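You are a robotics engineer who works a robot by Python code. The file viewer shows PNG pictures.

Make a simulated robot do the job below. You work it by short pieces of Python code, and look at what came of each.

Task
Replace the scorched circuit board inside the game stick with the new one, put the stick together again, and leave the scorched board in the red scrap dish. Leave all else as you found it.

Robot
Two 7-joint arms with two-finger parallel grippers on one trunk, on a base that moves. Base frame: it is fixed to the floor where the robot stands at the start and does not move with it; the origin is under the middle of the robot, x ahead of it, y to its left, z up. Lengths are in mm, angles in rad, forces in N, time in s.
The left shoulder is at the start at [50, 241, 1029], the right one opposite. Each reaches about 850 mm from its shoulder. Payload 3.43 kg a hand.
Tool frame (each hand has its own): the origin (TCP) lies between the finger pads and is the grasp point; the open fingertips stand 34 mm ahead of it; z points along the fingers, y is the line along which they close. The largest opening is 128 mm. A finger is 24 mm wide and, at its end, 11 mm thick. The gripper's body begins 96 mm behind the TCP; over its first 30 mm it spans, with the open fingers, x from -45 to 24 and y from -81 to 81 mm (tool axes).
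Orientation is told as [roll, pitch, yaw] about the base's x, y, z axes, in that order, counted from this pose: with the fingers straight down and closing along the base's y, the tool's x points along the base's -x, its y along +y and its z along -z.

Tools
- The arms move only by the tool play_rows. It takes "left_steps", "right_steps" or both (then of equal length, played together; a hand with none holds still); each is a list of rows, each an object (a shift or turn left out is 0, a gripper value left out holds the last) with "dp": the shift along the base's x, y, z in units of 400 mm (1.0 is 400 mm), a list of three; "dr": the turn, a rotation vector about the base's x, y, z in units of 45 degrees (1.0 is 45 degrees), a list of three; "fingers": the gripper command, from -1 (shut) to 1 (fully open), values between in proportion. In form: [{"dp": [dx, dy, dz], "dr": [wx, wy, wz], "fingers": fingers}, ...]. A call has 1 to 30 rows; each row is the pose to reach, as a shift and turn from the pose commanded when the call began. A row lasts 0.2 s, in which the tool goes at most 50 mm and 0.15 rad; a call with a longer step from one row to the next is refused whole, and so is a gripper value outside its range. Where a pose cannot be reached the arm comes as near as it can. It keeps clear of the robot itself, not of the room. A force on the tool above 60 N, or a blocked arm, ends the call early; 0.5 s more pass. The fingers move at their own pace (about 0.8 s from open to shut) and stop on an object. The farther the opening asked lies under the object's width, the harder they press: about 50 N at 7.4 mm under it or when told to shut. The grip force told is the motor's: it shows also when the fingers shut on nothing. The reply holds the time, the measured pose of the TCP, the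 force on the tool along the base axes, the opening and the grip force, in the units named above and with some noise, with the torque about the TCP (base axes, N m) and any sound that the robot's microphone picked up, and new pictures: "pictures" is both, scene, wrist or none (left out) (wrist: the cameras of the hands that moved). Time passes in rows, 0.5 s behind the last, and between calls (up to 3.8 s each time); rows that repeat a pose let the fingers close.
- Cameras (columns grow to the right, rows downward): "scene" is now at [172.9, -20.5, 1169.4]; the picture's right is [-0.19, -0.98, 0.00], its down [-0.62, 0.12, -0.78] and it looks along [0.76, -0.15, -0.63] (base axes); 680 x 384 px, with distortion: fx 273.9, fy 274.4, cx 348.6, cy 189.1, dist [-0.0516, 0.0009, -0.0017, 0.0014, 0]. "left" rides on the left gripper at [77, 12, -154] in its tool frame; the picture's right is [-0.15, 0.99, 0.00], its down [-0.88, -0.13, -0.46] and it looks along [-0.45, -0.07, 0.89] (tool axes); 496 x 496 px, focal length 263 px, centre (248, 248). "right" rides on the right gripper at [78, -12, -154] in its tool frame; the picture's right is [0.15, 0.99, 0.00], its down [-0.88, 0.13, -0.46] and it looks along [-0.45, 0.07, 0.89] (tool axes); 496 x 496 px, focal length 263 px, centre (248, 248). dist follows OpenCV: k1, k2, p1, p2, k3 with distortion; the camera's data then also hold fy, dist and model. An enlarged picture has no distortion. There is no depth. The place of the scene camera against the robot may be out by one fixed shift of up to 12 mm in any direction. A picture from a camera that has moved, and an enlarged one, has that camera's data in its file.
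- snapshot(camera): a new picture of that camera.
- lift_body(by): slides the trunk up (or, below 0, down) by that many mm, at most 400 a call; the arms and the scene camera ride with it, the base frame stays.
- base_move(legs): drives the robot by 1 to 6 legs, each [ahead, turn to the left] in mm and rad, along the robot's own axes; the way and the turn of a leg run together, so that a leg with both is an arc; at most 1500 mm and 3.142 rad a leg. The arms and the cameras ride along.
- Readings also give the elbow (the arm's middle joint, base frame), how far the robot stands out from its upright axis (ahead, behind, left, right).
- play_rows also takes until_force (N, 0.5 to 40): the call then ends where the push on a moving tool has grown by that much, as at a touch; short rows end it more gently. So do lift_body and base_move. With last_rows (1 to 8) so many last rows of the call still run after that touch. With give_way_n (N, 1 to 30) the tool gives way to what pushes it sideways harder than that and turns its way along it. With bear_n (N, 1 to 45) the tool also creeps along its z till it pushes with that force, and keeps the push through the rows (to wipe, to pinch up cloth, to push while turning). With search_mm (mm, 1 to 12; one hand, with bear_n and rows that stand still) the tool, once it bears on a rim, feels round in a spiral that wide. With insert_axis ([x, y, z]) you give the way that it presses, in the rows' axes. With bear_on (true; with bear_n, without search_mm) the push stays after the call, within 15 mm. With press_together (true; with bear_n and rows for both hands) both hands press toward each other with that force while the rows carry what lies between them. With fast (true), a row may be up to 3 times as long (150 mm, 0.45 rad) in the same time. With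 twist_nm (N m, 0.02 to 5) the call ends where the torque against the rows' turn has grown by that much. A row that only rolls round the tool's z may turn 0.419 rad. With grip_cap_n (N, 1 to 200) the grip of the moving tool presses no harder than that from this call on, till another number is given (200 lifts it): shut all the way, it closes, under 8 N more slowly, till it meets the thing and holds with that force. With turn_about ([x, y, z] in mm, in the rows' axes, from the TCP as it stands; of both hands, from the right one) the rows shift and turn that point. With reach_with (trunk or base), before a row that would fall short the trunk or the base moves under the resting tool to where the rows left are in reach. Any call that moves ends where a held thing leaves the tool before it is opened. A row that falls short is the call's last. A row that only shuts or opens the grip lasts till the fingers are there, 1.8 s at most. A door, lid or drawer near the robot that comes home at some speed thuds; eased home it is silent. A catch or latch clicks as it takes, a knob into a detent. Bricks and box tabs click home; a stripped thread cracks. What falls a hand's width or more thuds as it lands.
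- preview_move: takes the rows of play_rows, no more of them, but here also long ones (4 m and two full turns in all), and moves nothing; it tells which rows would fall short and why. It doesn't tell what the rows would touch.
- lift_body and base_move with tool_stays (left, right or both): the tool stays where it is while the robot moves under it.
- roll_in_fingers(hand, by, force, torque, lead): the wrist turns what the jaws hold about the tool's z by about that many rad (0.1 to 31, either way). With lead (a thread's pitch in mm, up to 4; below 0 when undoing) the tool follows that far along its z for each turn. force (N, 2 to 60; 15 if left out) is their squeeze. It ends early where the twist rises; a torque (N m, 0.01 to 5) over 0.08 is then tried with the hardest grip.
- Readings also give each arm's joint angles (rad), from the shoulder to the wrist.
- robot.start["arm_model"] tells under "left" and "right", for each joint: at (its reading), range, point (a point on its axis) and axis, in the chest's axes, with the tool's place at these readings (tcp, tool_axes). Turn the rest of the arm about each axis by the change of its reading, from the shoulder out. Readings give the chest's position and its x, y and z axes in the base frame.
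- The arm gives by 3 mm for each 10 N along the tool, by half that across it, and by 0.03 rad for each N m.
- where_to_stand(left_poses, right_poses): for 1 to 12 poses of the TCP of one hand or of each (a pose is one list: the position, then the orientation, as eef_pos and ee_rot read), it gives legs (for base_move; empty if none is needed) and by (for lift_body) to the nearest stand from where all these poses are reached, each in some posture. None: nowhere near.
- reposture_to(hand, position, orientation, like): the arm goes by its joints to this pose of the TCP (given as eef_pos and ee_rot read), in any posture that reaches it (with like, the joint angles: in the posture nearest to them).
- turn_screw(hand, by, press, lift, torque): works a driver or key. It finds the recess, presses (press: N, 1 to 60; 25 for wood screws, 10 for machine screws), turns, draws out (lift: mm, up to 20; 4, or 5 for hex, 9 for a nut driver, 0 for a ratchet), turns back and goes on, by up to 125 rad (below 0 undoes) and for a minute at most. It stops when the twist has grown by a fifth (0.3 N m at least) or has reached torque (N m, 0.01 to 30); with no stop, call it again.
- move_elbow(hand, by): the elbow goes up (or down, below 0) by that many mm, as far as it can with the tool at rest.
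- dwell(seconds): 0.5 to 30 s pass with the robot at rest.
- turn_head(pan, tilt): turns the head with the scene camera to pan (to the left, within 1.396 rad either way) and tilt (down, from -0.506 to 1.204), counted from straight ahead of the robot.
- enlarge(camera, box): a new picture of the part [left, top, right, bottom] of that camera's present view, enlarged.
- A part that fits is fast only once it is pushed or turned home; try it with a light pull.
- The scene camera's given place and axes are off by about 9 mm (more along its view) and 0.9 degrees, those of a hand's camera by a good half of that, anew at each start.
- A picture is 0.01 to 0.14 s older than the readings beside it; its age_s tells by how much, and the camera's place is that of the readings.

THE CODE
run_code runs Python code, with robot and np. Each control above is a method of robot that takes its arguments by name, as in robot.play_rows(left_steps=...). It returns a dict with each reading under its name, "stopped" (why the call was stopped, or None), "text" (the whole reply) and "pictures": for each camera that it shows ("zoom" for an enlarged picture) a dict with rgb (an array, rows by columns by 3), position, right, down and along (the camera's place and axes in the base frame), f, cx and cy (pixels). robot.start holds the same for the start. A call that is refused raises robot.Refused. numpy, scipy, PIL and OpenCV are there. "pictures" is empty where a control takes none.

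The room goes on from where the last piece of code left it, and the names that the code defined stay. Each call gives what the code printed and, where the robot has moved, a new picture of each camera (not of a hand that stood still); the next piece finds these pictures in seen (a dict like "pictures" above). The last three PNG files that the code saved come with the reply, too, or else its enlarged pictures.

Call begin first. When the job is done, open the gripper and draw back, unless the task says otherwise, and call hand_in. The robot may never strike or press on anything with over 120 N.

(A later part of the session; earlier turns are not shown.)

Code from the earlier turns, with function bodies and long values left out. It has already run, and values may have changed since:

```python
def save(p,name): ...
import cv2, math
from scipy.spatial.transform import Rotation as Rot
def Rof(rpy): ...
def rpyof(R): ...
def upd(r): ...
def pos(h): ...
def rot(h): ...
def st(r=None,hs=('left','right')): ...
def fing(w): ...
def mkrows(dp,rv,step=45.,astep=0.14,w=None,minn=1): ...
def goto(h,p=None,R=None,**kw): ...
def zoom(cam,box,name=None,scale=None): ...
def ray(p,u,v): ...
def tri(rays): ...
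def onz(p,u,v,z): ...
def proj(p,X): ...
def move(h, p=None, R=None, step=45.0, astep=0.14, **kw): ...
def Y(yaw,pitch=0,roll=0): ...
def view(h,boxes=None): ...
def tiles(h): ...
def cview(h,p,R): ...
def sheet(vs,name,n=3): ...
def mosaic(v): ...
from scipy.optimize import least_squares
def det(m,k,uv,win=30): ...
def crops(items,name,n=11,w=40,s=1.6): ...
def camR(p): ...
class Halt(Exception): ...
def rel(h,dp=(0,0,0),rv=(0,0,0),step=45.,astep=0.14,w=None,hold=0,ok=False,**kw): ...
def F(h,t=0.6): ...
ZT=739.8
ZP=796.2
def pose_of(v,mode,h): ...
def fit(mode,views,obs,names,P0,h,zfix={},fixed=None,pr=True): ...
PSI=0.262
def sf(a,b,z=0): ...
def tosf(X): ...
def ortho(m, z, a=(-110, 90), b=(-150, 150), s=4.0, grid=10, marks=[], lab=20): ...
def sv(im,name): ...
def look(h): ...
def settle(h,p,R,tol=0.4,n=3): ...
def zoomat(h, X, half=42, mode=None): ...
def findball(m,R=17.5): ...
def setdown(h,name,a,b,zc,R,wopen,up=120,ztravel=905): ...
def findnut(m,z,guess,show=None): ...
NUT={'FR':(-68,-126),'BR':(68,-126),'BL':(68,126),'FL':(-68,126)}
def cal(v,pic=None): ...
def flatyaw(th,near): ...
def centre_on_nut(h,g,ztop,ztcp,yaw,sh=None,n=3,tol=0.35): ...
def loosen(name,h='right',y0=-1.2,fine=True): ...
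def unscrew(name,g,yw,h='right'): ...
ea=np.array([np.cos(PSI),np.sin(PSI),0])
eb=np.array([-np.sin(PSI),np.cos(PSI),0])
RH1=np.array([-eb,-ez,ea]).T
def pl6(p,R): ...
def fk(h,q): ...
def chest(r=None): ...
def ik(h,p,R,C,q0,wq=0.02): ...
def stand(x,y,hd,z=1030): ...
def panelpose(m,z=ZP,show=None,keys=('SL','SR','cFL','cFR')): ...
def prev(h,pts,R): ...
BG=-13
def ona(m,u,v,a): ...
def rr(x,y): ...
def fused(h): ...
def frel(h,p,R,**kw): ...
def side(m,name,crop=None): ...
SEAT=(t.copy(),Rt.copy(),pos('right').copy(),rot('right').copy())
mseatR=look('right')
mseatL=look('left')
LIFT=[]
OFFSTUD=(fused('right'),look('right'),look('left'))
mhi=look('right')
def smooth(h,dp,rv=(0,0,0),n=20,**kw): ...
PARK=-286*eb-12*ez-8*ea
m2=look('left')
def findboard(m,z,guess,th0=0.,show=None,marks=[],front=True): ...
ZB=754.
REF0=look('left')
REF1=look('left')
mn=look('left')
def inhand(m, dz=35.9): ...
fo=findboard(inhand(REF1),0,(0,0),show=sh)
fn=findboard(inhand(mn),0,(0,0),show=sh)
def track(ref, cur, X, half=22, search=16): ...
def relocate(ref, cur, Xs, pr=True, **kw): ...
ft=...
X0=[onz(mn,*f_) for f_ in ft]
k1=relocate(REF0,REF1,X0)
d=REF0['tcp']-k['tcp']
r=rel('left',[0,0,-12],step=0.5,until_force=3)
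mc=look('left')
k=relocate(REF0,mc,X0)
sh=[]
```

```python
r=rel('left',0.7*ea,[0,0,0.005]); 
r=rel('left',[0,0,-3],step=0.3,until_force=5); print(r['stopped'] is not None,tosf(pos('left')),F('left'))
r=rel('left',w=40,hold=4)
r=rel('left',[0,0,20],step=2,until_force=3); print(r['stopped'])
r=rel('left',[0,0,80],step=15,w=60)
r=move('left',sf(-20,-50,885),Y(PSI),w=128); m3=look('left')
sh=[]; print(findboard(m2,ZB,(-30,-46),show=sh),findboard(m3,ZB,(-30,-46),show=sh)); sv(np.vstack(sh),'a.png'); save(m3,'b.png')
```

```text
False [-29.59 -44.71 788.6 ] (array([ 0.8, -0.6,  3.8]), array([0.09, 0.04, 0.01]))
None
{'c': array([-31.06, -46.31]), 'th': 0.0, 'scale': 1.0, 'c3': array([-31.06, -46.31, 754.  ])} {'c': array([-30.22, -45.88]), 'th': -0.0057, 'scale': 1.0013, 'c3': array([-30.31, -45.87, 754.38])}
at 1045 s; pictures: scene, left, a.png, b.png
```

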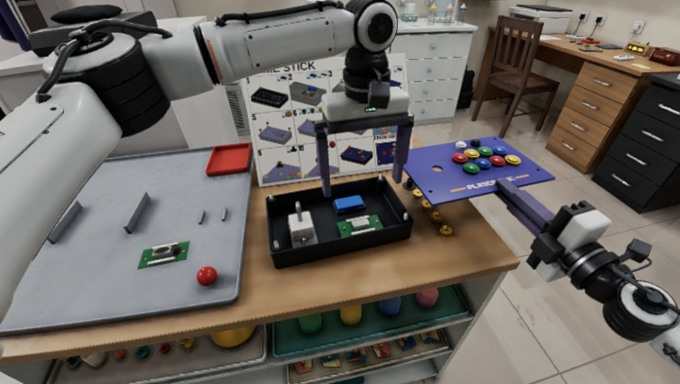

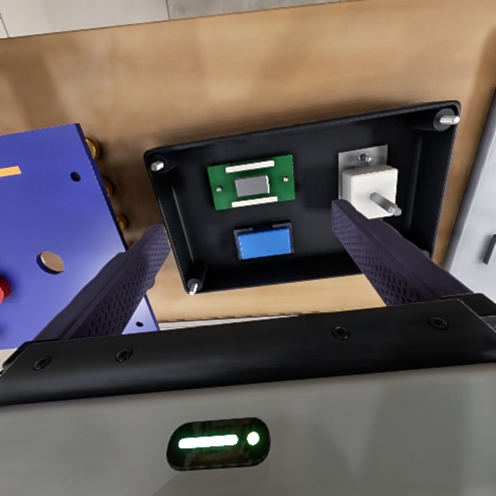

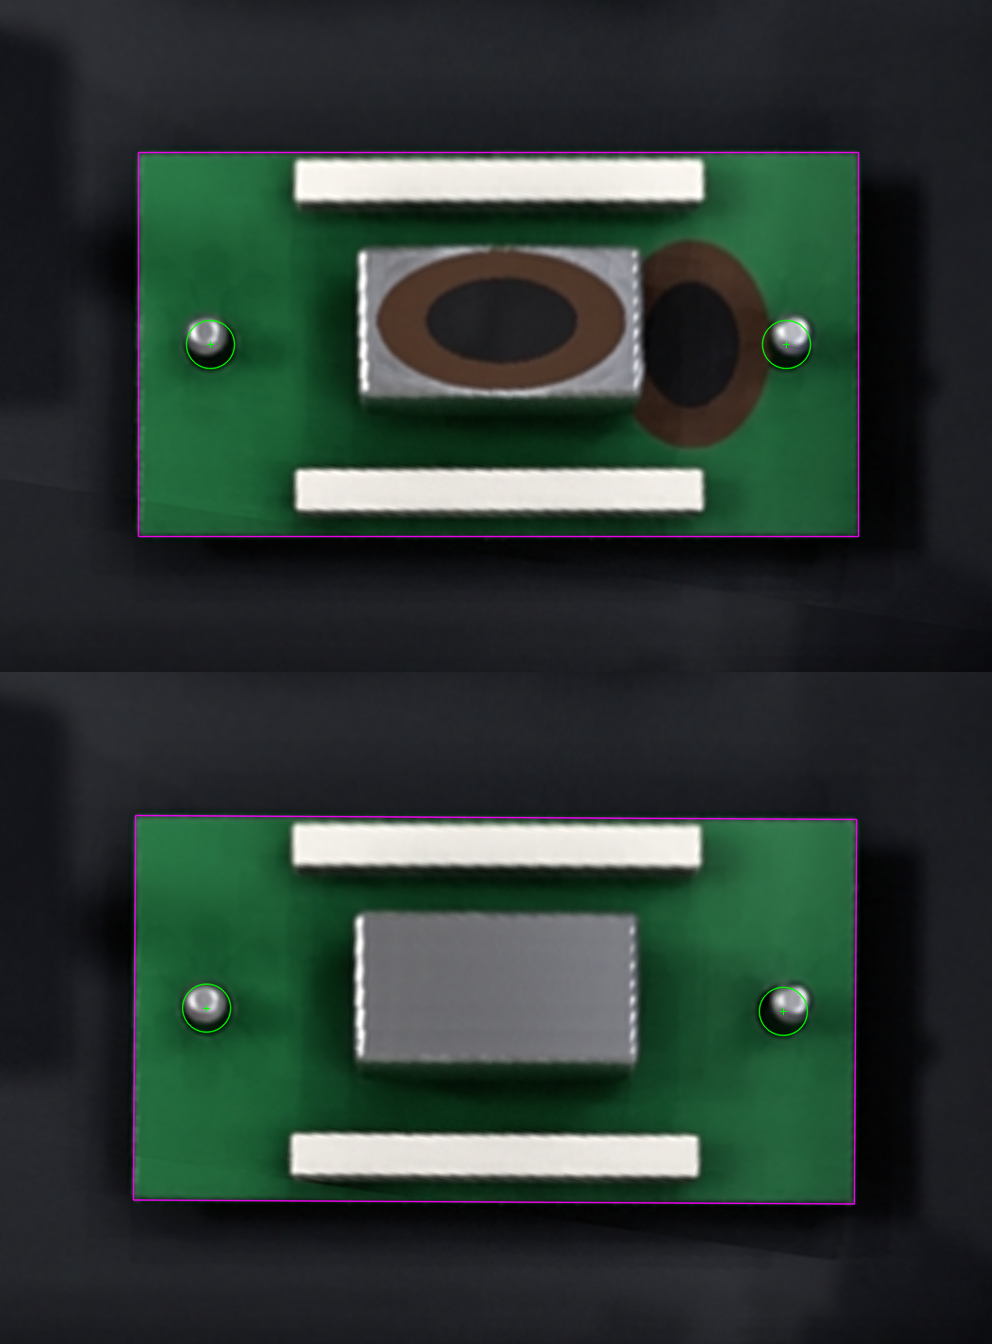

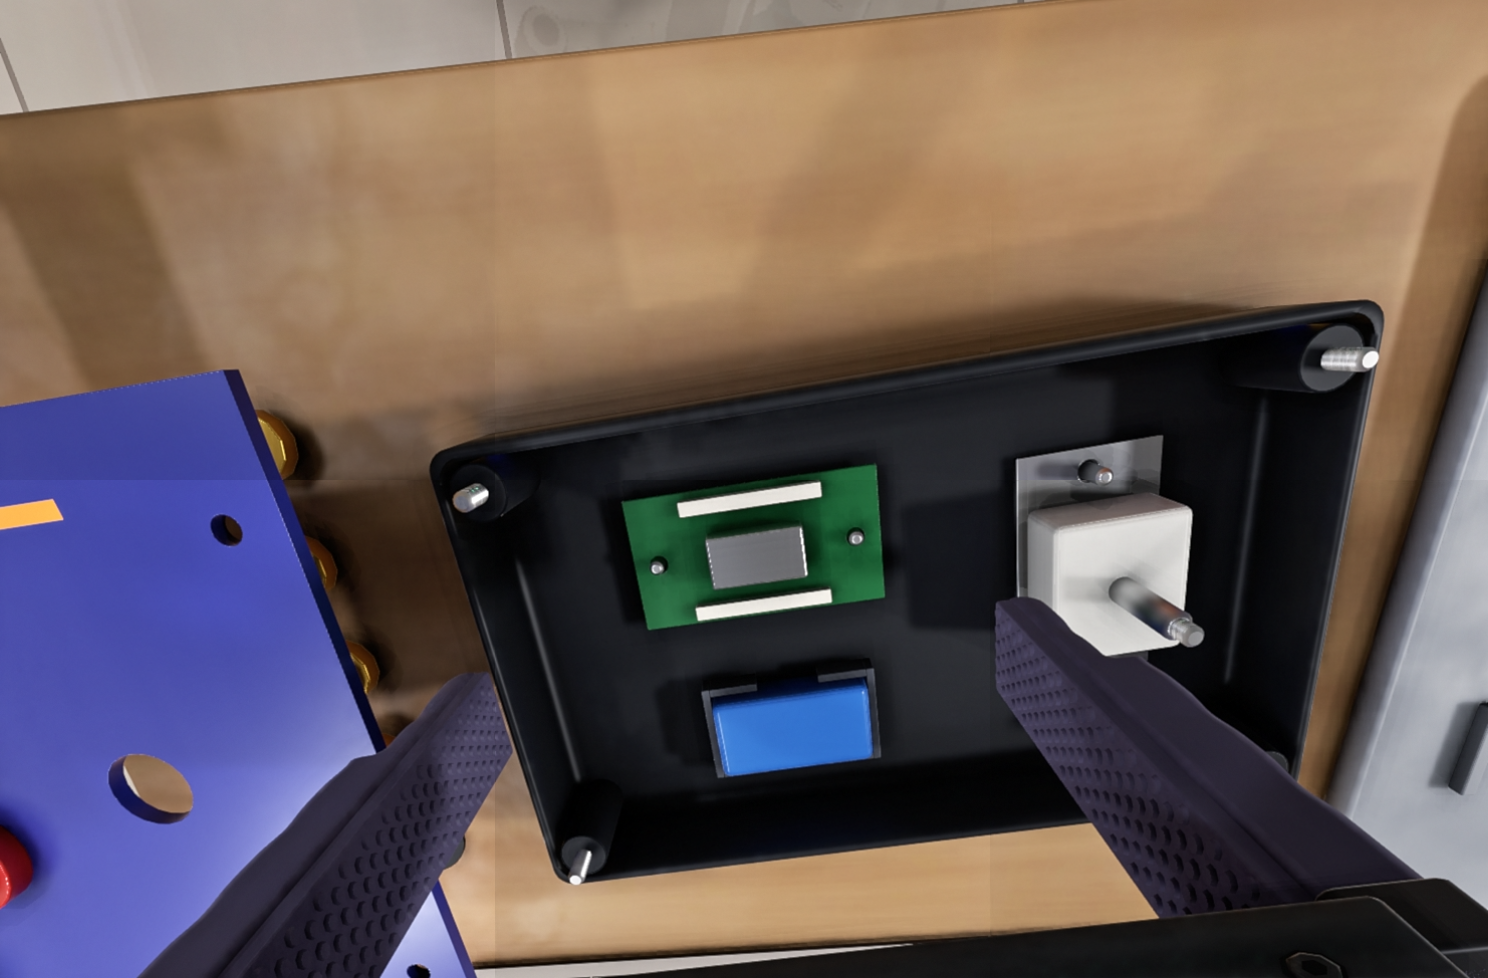

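```python
r=move('left',sf(-10,40,990),Y(-0.9)); r=frel('left',mseatL['tcp'],mseatL['Rt'],step=15)
mbare=look('left')
ST={}
for nm,(a,b) in NUT.items():
    q=proj(mbare,sf(a,b,806.2)); ST[nm]=q
r=smooth('right',-PARK,n=28); t,Rt=fused('right'); print(tosf(t),Rot.from_matrix(Rt@OFFSTUD[0][1].T).as_rotvec()*1000,r['right_joint angles'],F('right',1))
m=look('right'); sv(np.vstack([side(mhi,None),side(m,None)]),'a.png')
sv(ortho(mbare,806.2,a=(-100,90),b=(-150,150),s=4,marks=[(a,b,3) for a,b in NUT.values()]),'b.png')
```

```text
[-118.6   -16.54  866.57] [  5.22 -14.93  -5.95] [0.707, 0.335, -1.424, 2.098, -0.665, -1.047, -0.265] (array([ 1.3, -0.5, -4.4]), array([-0.15,  0.43, -0.02]))
at 1057 s; pictures: scene, right, left, a.png, b.png
```

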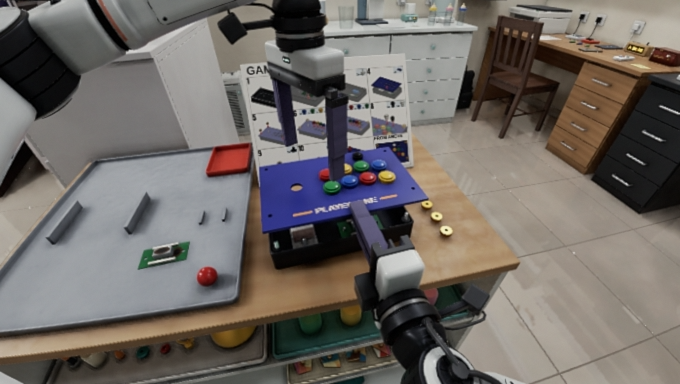

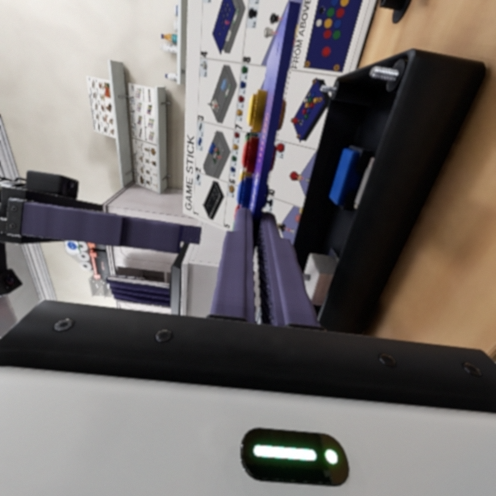

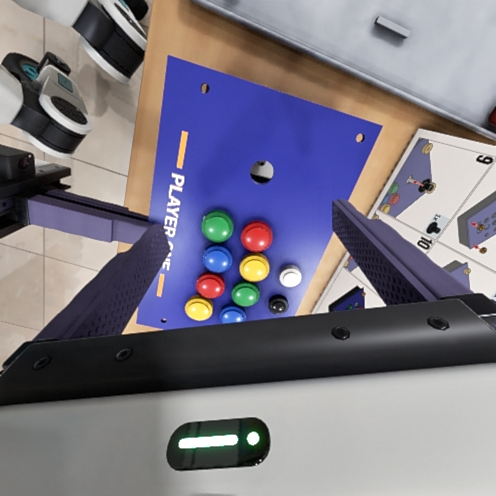

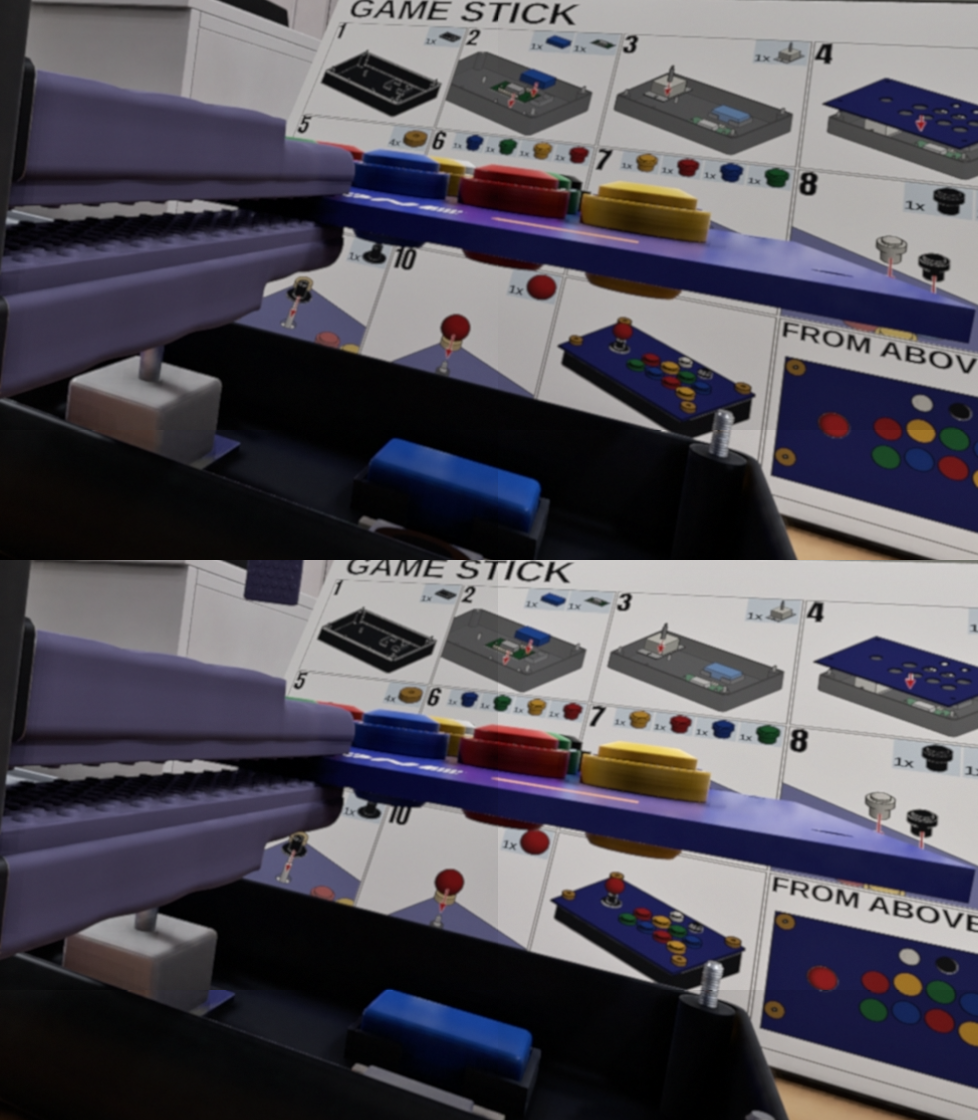

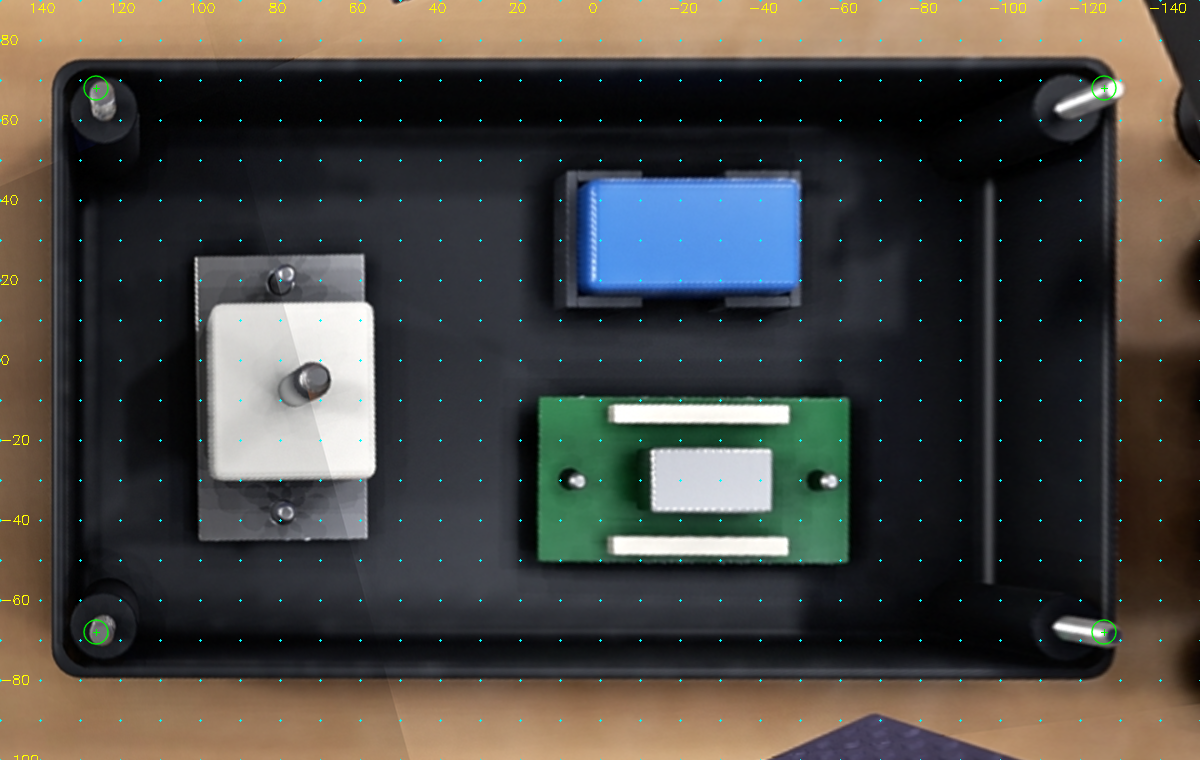

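```python
sift=cv2.SIFT_create(4000)
def feats(m): return sift.detectAndCompute(cv2.cvtColor(m['rgb'],cv2.COLOR_RGB2GRAY),None)
k1,d1=feats(mseatR);k2,d2=feats(mhi)
XS=[]
for a_,b_ in cv2.BFMatcher().knnMatch(d1,d2,k=2):
    if a_.distance<0.7*b_.distance:
        p1=np.array(k1[a_.queryIdx].pt)+.5;p2=np.array(k2[a_.trainIdx].pt)+.5
        if np.linalg.norm(p1-p2)<30: continue
        X,e=tri([ray(mseatR,*p1),ray(mhi,*p2)]); s_=tosf(X)
        if e[0]<1.5 and 150<s_[0]<320 and s_[2]>830 and not any(np.linalg.norm(X-x)<25 for x in XS):
            o,d=ray(mseatR,*p1); XS.append(o+d*((X-o)@d))
print(len(XS))
XS+= [sf(-68,-126,803.5),sf(68,-126,804)]
XB=[onz(mseatR,*rr(872,1130),ZT)]
r=frel('right',SEAT[0]+[0,0,50],SEAT[1],step=3,until_force=3); print(r['stopped'])
r=rel('right',[0,0,-28],step=1.5,until_force=3); print(r['stopped'])
def align():
    m=look('right'); k=relocate(mseatR,m,XS[:-2],pr=False,search=24)
    d=mseatR['tcp']-k['tcp']; rv=Rot.from_matrix(mseatR['Rt']@k['Rt'].T).as_rotvec()
    print('right cam: to go a,b,z',np.array([d@ea,d@eb,d[2]]),'rot a,b,z',np.array([rv@ea,rv@eb,rv[2]])*1000,' corr',k['tcp']-m['tcp'])
    return m,k,d,rv
m,k,d,rv=align()
ml=look('left')
print(panelpose(mseatL),panelpose(ml,ZP-d[2]))
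sv(np.vstack([side(OFFSTUD[1],None),side(m,None)]),'a.png')
sv(ortho(ml,ZP-d[2],a=(-110,90),b=(-150,150),s=4,marks=[(a,b,3.5) for a,b in NUT.values()]+[(-5,74.5,11)]),'b.png')
```

```text
39
None
None
right cam: to go a,b,z [ -1.22   0.53 -21.42] rot a,b,z [ 1.25 -2.77 -2.72]  corr [ 0.92  0.6  -0.16]
{'SL': array([0.74, 0.32]), 'SR': array([0.48, 0.09]), 'cFL': array([ 1.09, -0.16]), 'cFR': array([ 0.41, -0.64])} {'SL': array([ 0.41, -0.96]), 'SR': array([ 0.59, -1.46]), 'cFL': array([ 0.49, -1.5 ]), 'cFR': array([ 0.68, -2.51])}
at 1064 s; pictures: scene, right, a.png, b.png
```

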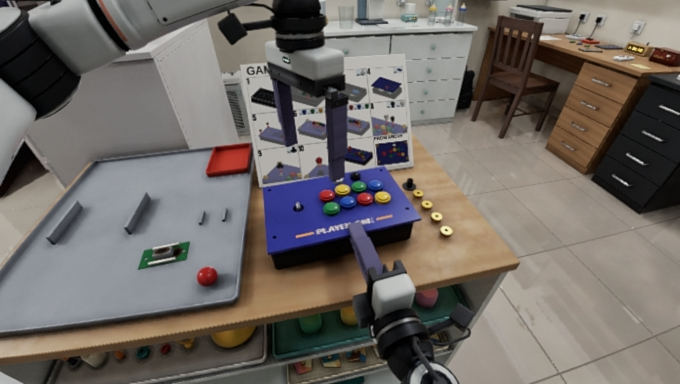

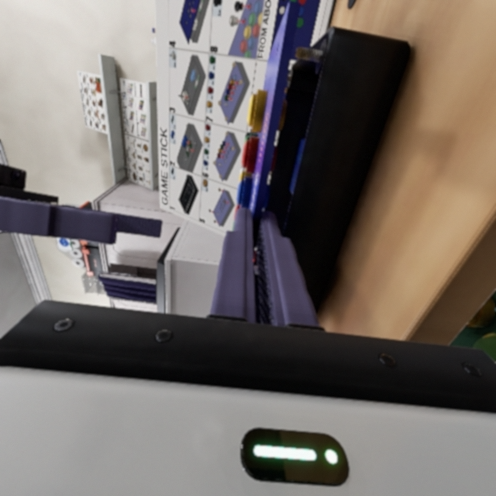

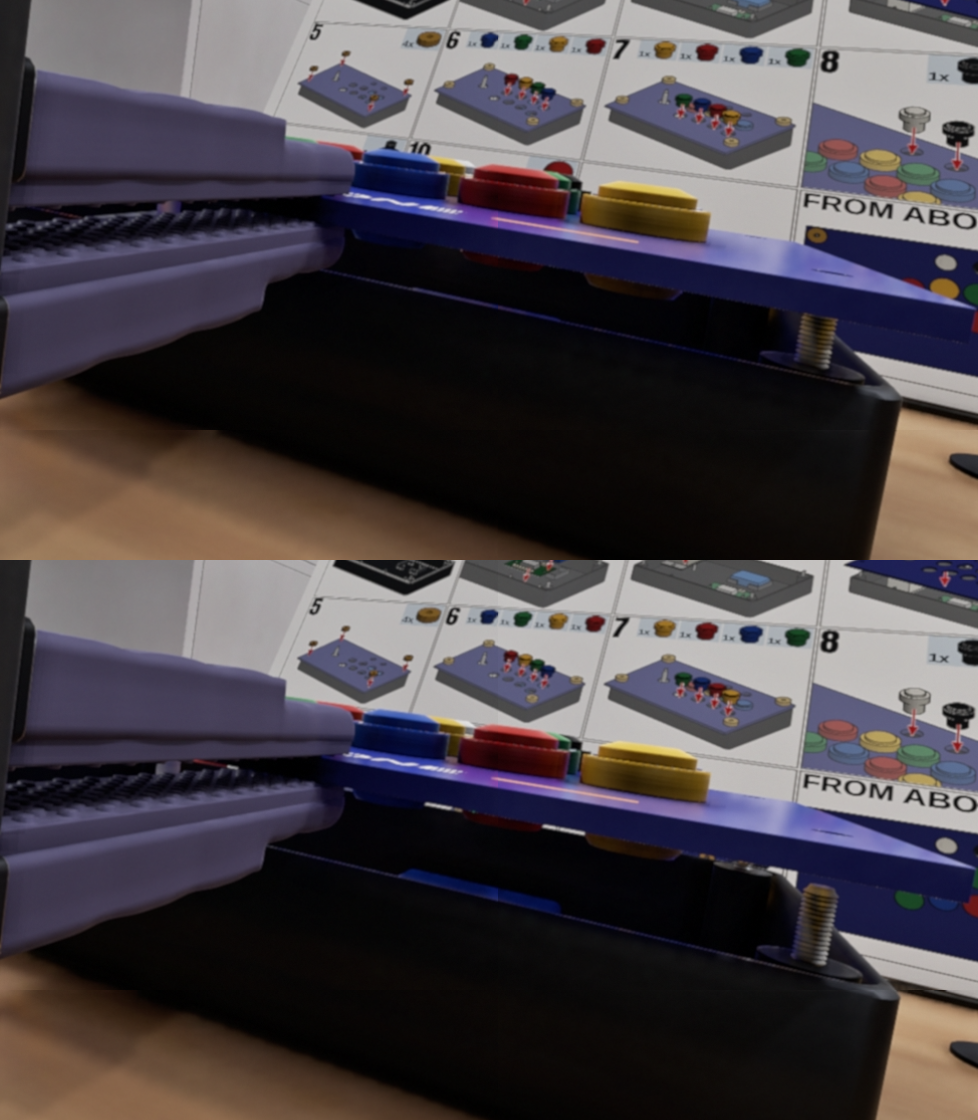

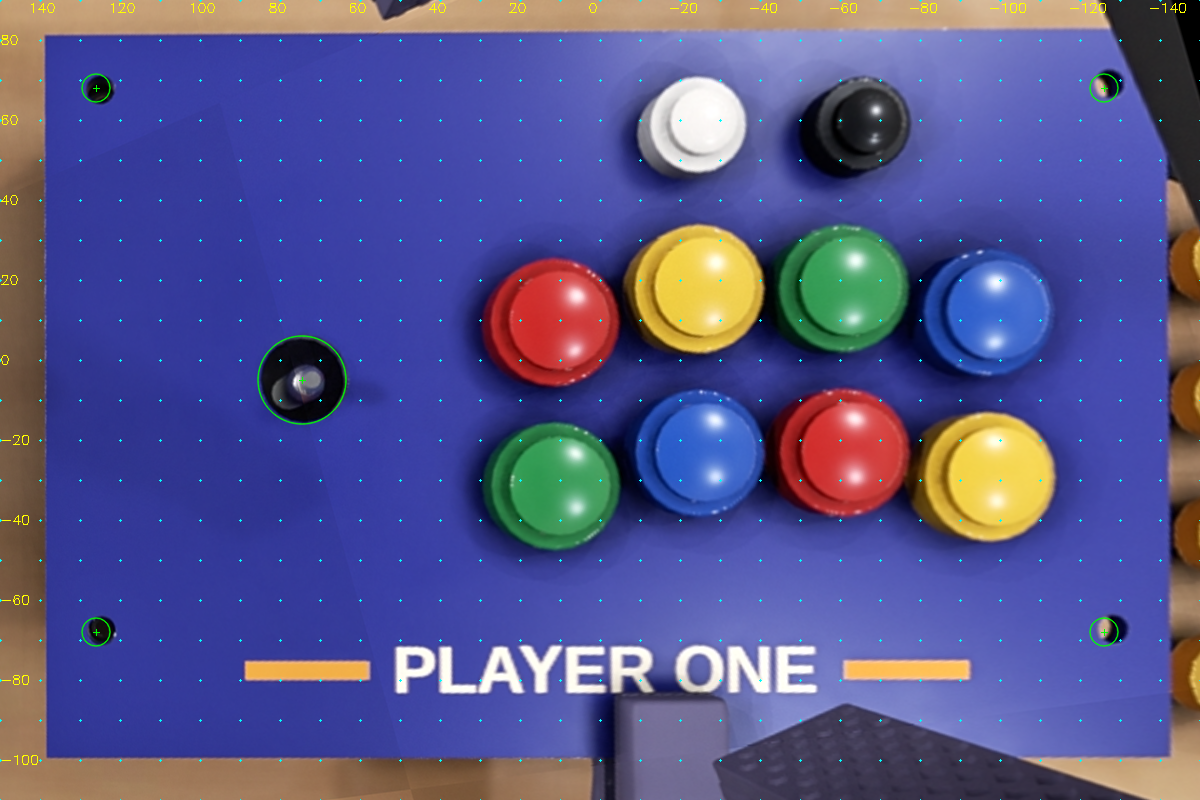

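```python
def static_pts(ref):
    g=cv2.cvtColor(ref['rgb'],cv2.COLOR_RGB2GRAY)
    # sheet plane from the triangulated sheet points
    A=np.array(XS[:-2]); c=A.mean(0); n=np.linalg.svd(A-c)[2][2]
    out=[]
    for q in cv2.goodFeaturesToTrack(g,400,0.03,30)[:,0]:
        o,d=ray(ref,*q); X=o+d*((c-o)@n)/(d@n); s_=tosf(X)
        if 760<X[2]<900 and -60<s_[1]<150 and 170<s_[0]<260 and q[0]<1450 and q[1]<640+ (q[0]-1100)*0.6: out.append(X)
    return out
XL=static_pts(mseatL); print(len(XL))
XL+=[sf(-5,74.5,832),sf(-89.5,-215.4,753),sf(-47,-217,753),sf(-5,-215.8,753),sf(-130,215,752)]
kl=relocate(mseatL,ml,XL); print(panelpose(mseatL),panelpose(kl,ZP-d[2]))
crops([(mseatL,proj(mseatL,X),'r') for X in XL[-11:]]+[(kl,proj(kl,X),'c') for X in XL[-11:]],'a.png',n=11)
```

```text
2
  reloc n 6 corr [ 0.73  1.13 -0.55 -0.67  0.27  0.84] res px [0.1 0.1 0.1 0.2 0.1 0.7]
{'SL': array([0.74, 0.32]), 'SR': array([0.48, 0.09]), 'cFL': array([ 1.09, -0.16]), 'cFR': array([ 0.41, -0.64])} {'SL': array([ 1.42, -0.11]), 'SR': array([ 1.71, -0.4 ]), 'cFL': array([ 1.49, -0.79]), 'cFR': array([ 1.87, -1.4 ])}
at 1064 s; pictures: a.png
```

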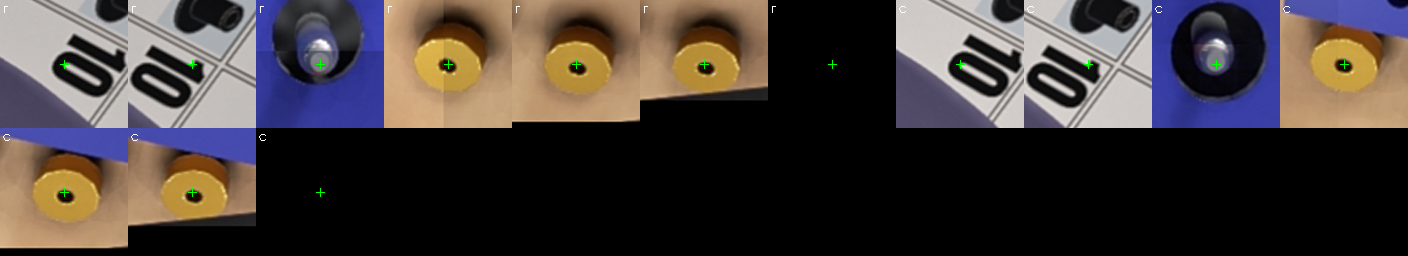

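```python
r=rel('right',[d[0],d[1],-3.5],rv,step=1,until_force=2.5); print(r['stopped'])
m,k,d,rv=align()
if np.hypot(d[0],d[1])>0.5 or abs(rv[2])>0.003:
    r=rel('right',[d[0],d[1],0],rv); m,k,d,rv=align()
r=rel('right',[0,0,-8],step=0.4,until_force=3); print(r['stopped'],F('right',1))
m,k,d,rv=align()
ml=look('left')
sv(np.vstack([side(LIFT[1],None),side(m,None)]),'a.png')
sv(ortho(ml,ZP-d[2],a=(-110,90),b=(-150,150),s=4,grid=0),'b.png')
```

```text
None
right cam: to go a,b,z [ -0.26   0.19 -17.23] rot a,b,z [-2.04  3.5  -3.28]  corr [ 0.5   0.46 -0.99]
right cam: to go a,b,z [ -0.06   0.02 -17.76] rot a,b,z [ 1.2  -2.41  4.94]  corr [ 0.1   0.51 -0.52]
None (array([-0.4, -0.7, -3.2]), array([-0.19,  0.35,  0.03]))
right cam: to go a,b,z [  0.48  -0.56 -10.04] rot a,b,z [ 1.53 -1.62  3.8 ]  corr [ 0.51  0.4  -1.38]
at 1073 s; pictures: scene, right, a.png, b.png
```

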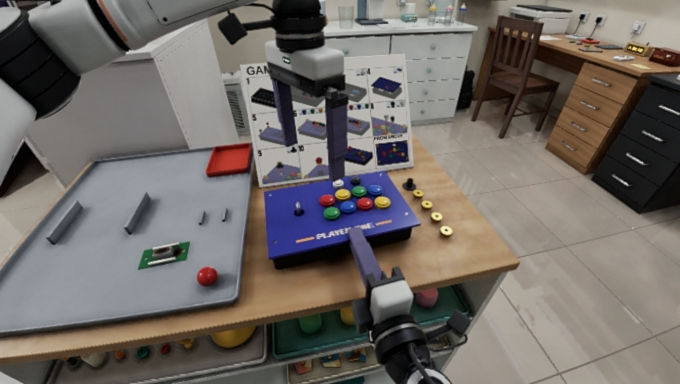

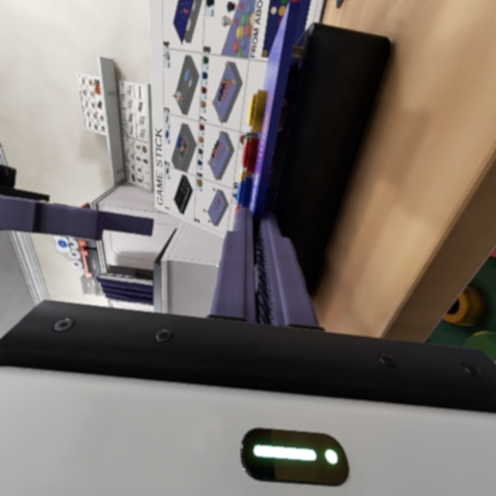

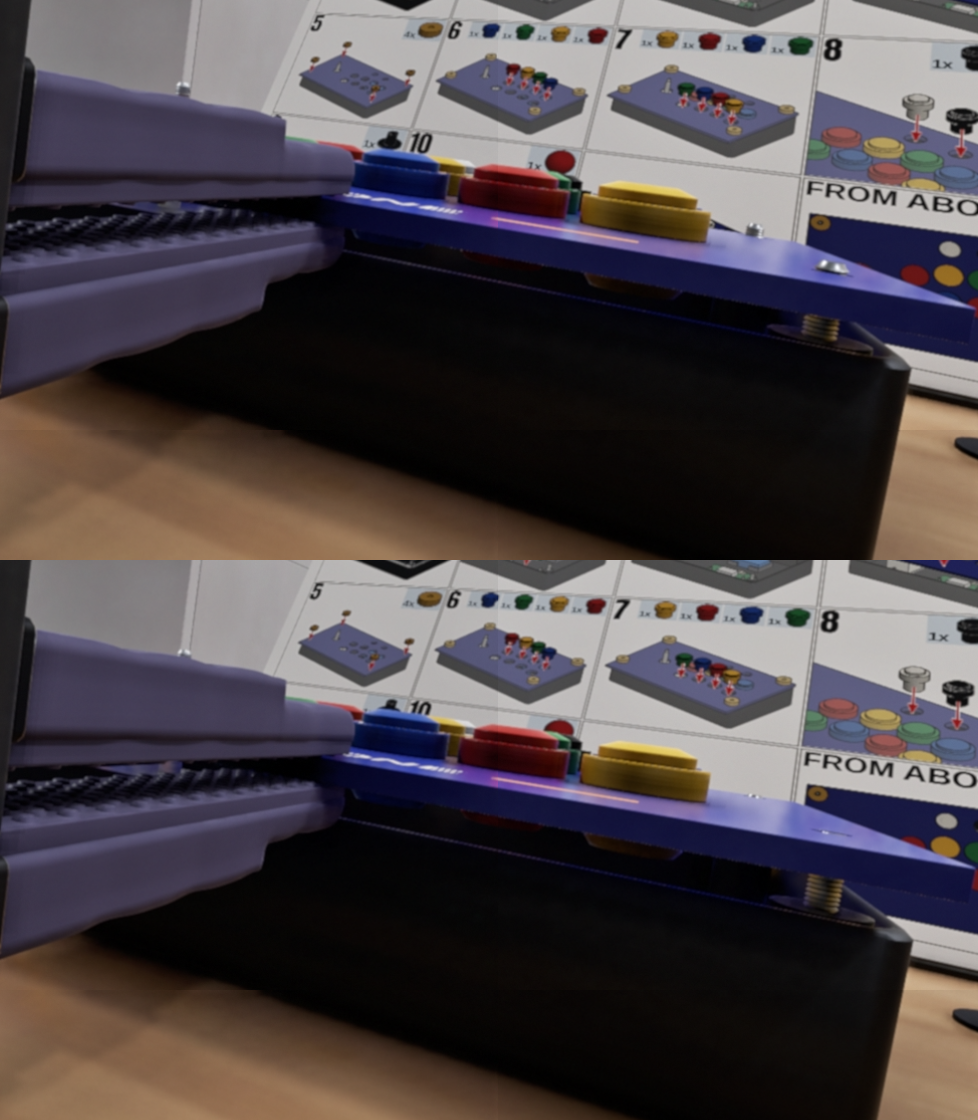

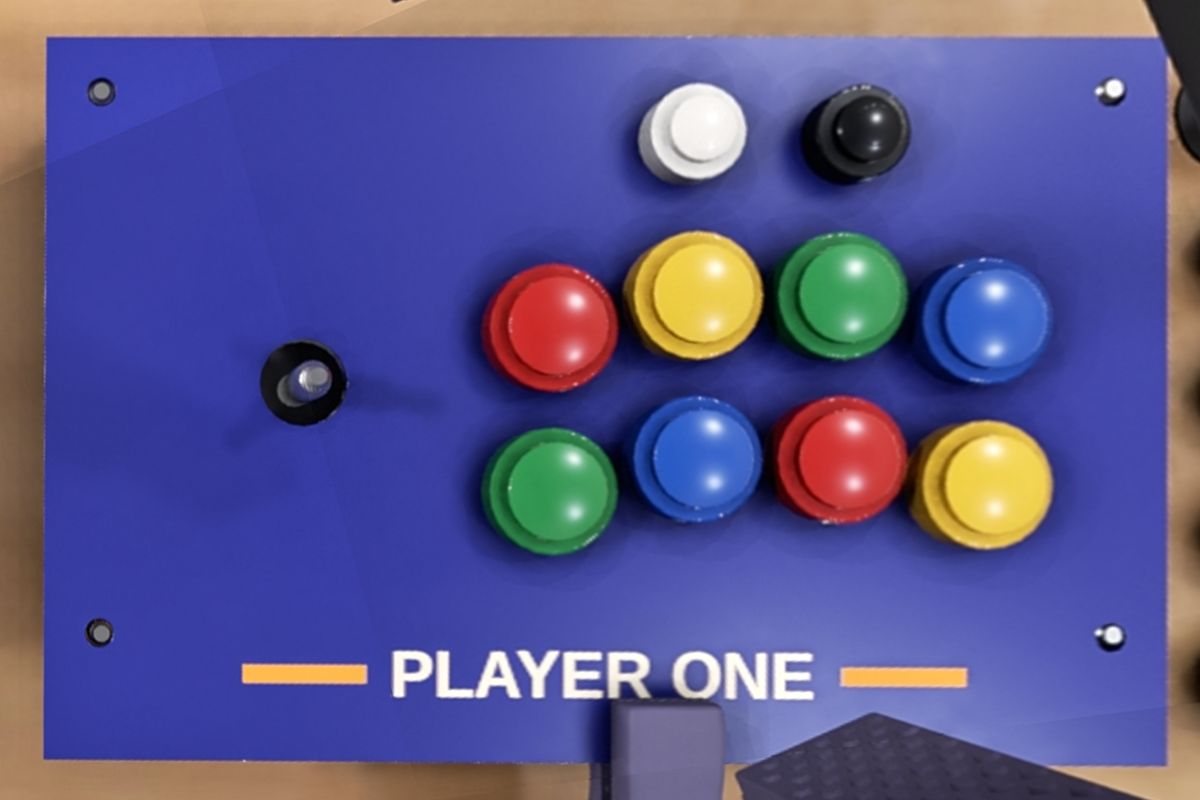

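```python
r=rel('right',[0,0,-13],[0,0,0.002],step=0.5,until_force=4); print(r['stopped'],F('right',1))
m,k,d,rv=align()
sv(np.vstack([side(mseatR,None),side(m,None)]),'a.png')
```

```text
stopped in row 25 (right hand): the force on the tool changed by as much as was asked; the commanded pose now lies on the row's line, as far along as the tool got (array([ 0.1, -0.6, -1.9]), array([-0.05,  0.32,  0.06]))
right cam: to go a,b,z [ 0.56 -0.5  -0.41] rot a,b,z [-0.1   2.58  4.84]  corr [ 0.41  0.75 -0.35]
at 1080 s; pictures: scene, right, a.png
```

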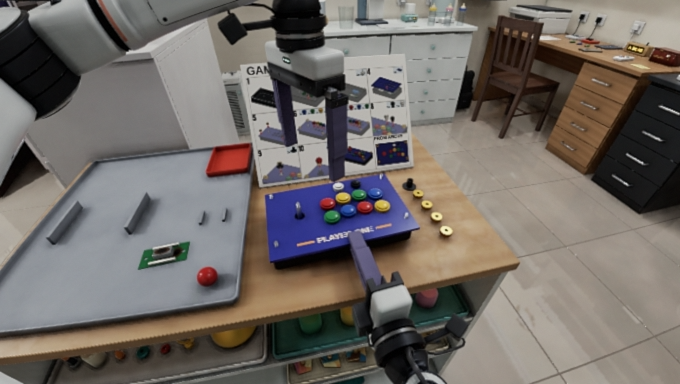

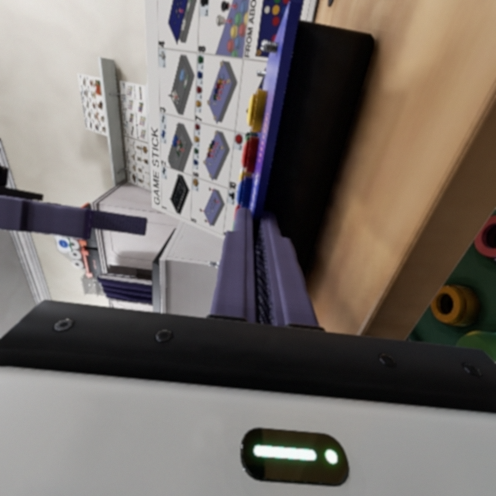

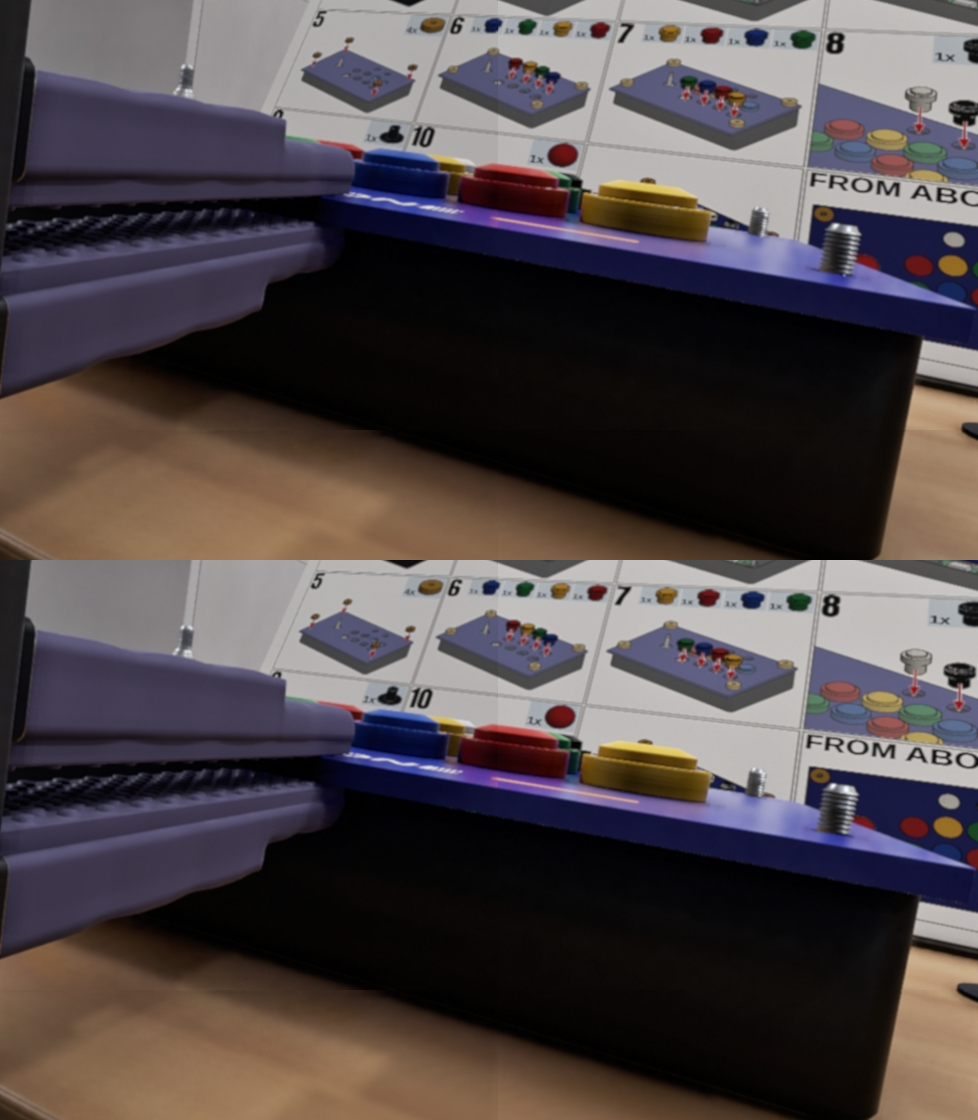

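```python
r=rel('right',[0,0,-0.4]); r=rel('right',w=10,hold=2); r=rel('right',w=20,hold=2)
r=rel('right',-36*ea,step=3,until_force=3); print(r['stopped'])
m=look('right'); sv(side(m,None),'a.png')
ml=look('left'); print(panelpose(ml)); sv(ortho(ml,ZP,a=(-110,90),b=(-150,150),s=4,grid=0),'b.png')
r=move('right',sf(-155,BG,880),RH1,step=20)
r=move('right',sf(-190,-200,960),RH1,step=30,w=38); print(r['right_joint angles'])
r=move('left',sf(-30,220,990),Y(0.0))
```

```text
None
{'SL': array([-0.63, -0.74]), 'SR': array([-1.33, -1.2 ]), 'cFL': array([-0.12, -1.09]), 'cFR': array([-1.6 , -1.97])}
[0.852, 1.052, -1.124, 2.412, -0.23, -0.693, -0.182]
at 1093 s; pictures: scene, right, left, a.png, b.png
```

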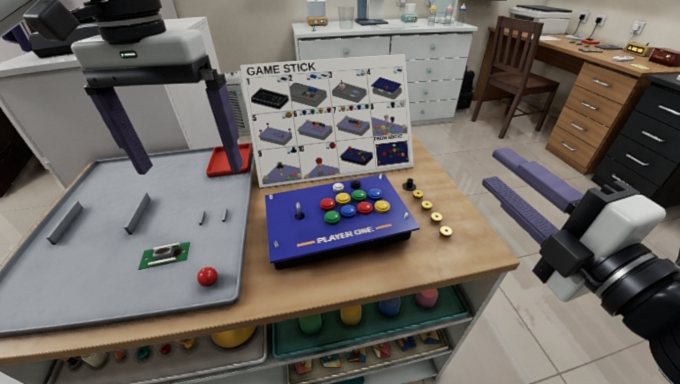

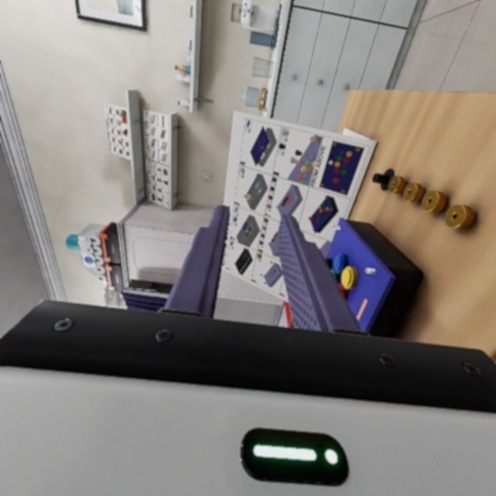

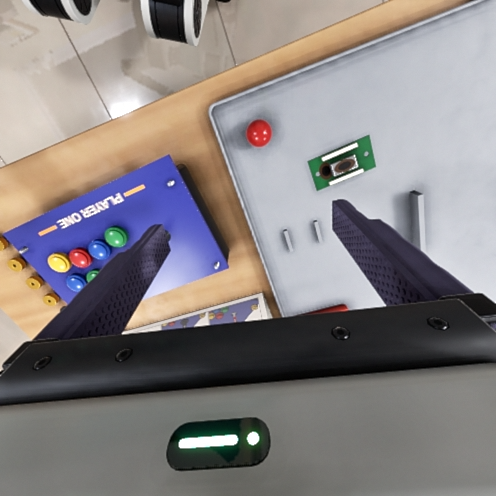

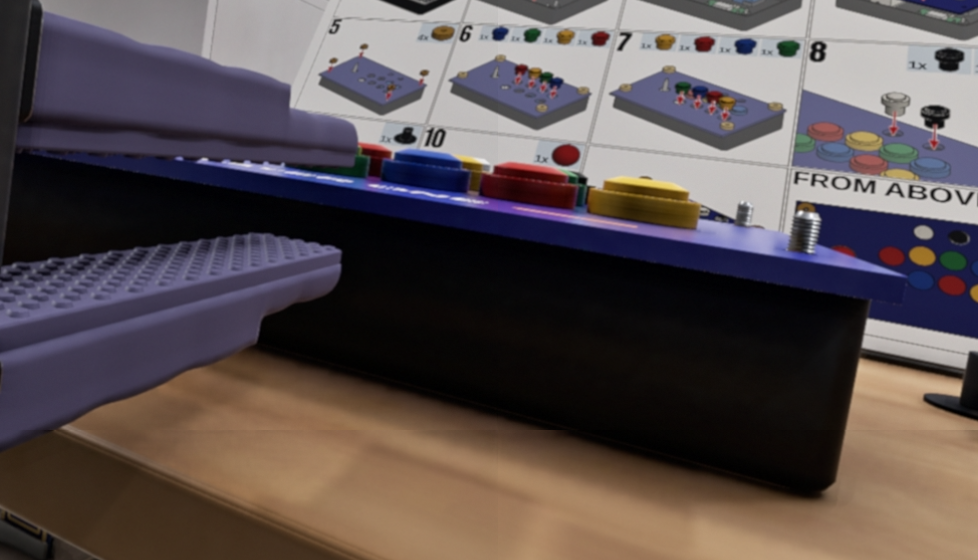

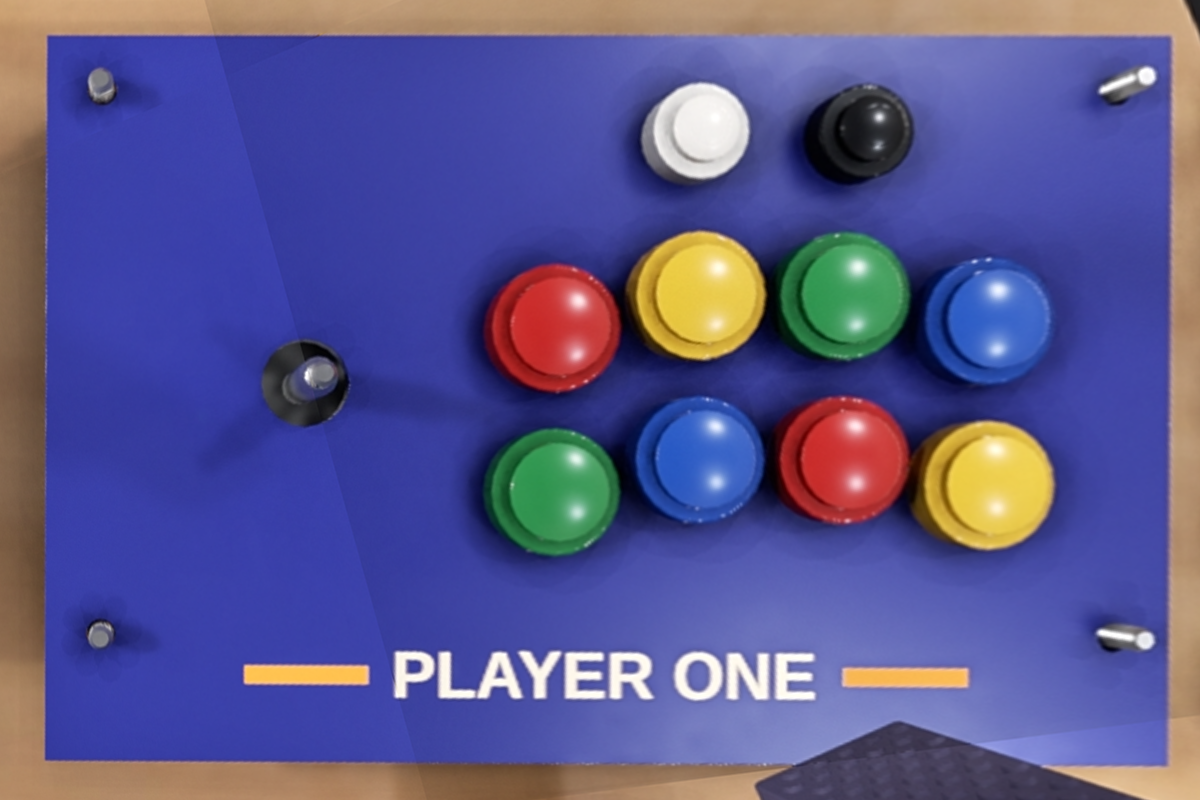

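```python
r=upd(robot.reposture_to(hand='right',position=[450,-541,988],orientation=[0,0,-0.324],like=[2.0,0.99,-1.562,1.62,-1.309,1.925,-2.45])); st(hs=['right']); print(r['right_joint angles'])
r=upd(robot.base_move(legs=[[0,0.521],[87,0]])); print(r['robot x, y, heading'],r['stopped'])
r=upd(robot.turn_head(pan=0.0,tilt=0.68)); st()
```

```text
right p [450.8, -541.9, 989.2] rpy [0.0, -0.005, -0.323] F [-0.3, 0.1, 0.7] M [0.02, 0.01, -0.01] w 37.4 g 0.0
t 1097.2 stopped None []
[1.972, 0.997, -1.524, 1.621, -1.323, 1.934, -2.452]
[205.5, -71.5, 0.216] None
left p [522.3, 352.5, 989.4] rpy [0.003, -0.001, 0.523] F [-0.7, -0.8, 0.5] M [0.05, -0.03, -0.03] w 128.0 g 0.0
right p [716.6, -299.7, 988.8] rpy [-0.001, -0.003, 0.2] F [0.9, 0.1, -0.4] M [-0.01, 0.0, -0.02] w 37.4 g 0.1
t 1101.2 stopped None []
at 1101 s; pictures: scene, right, left
```

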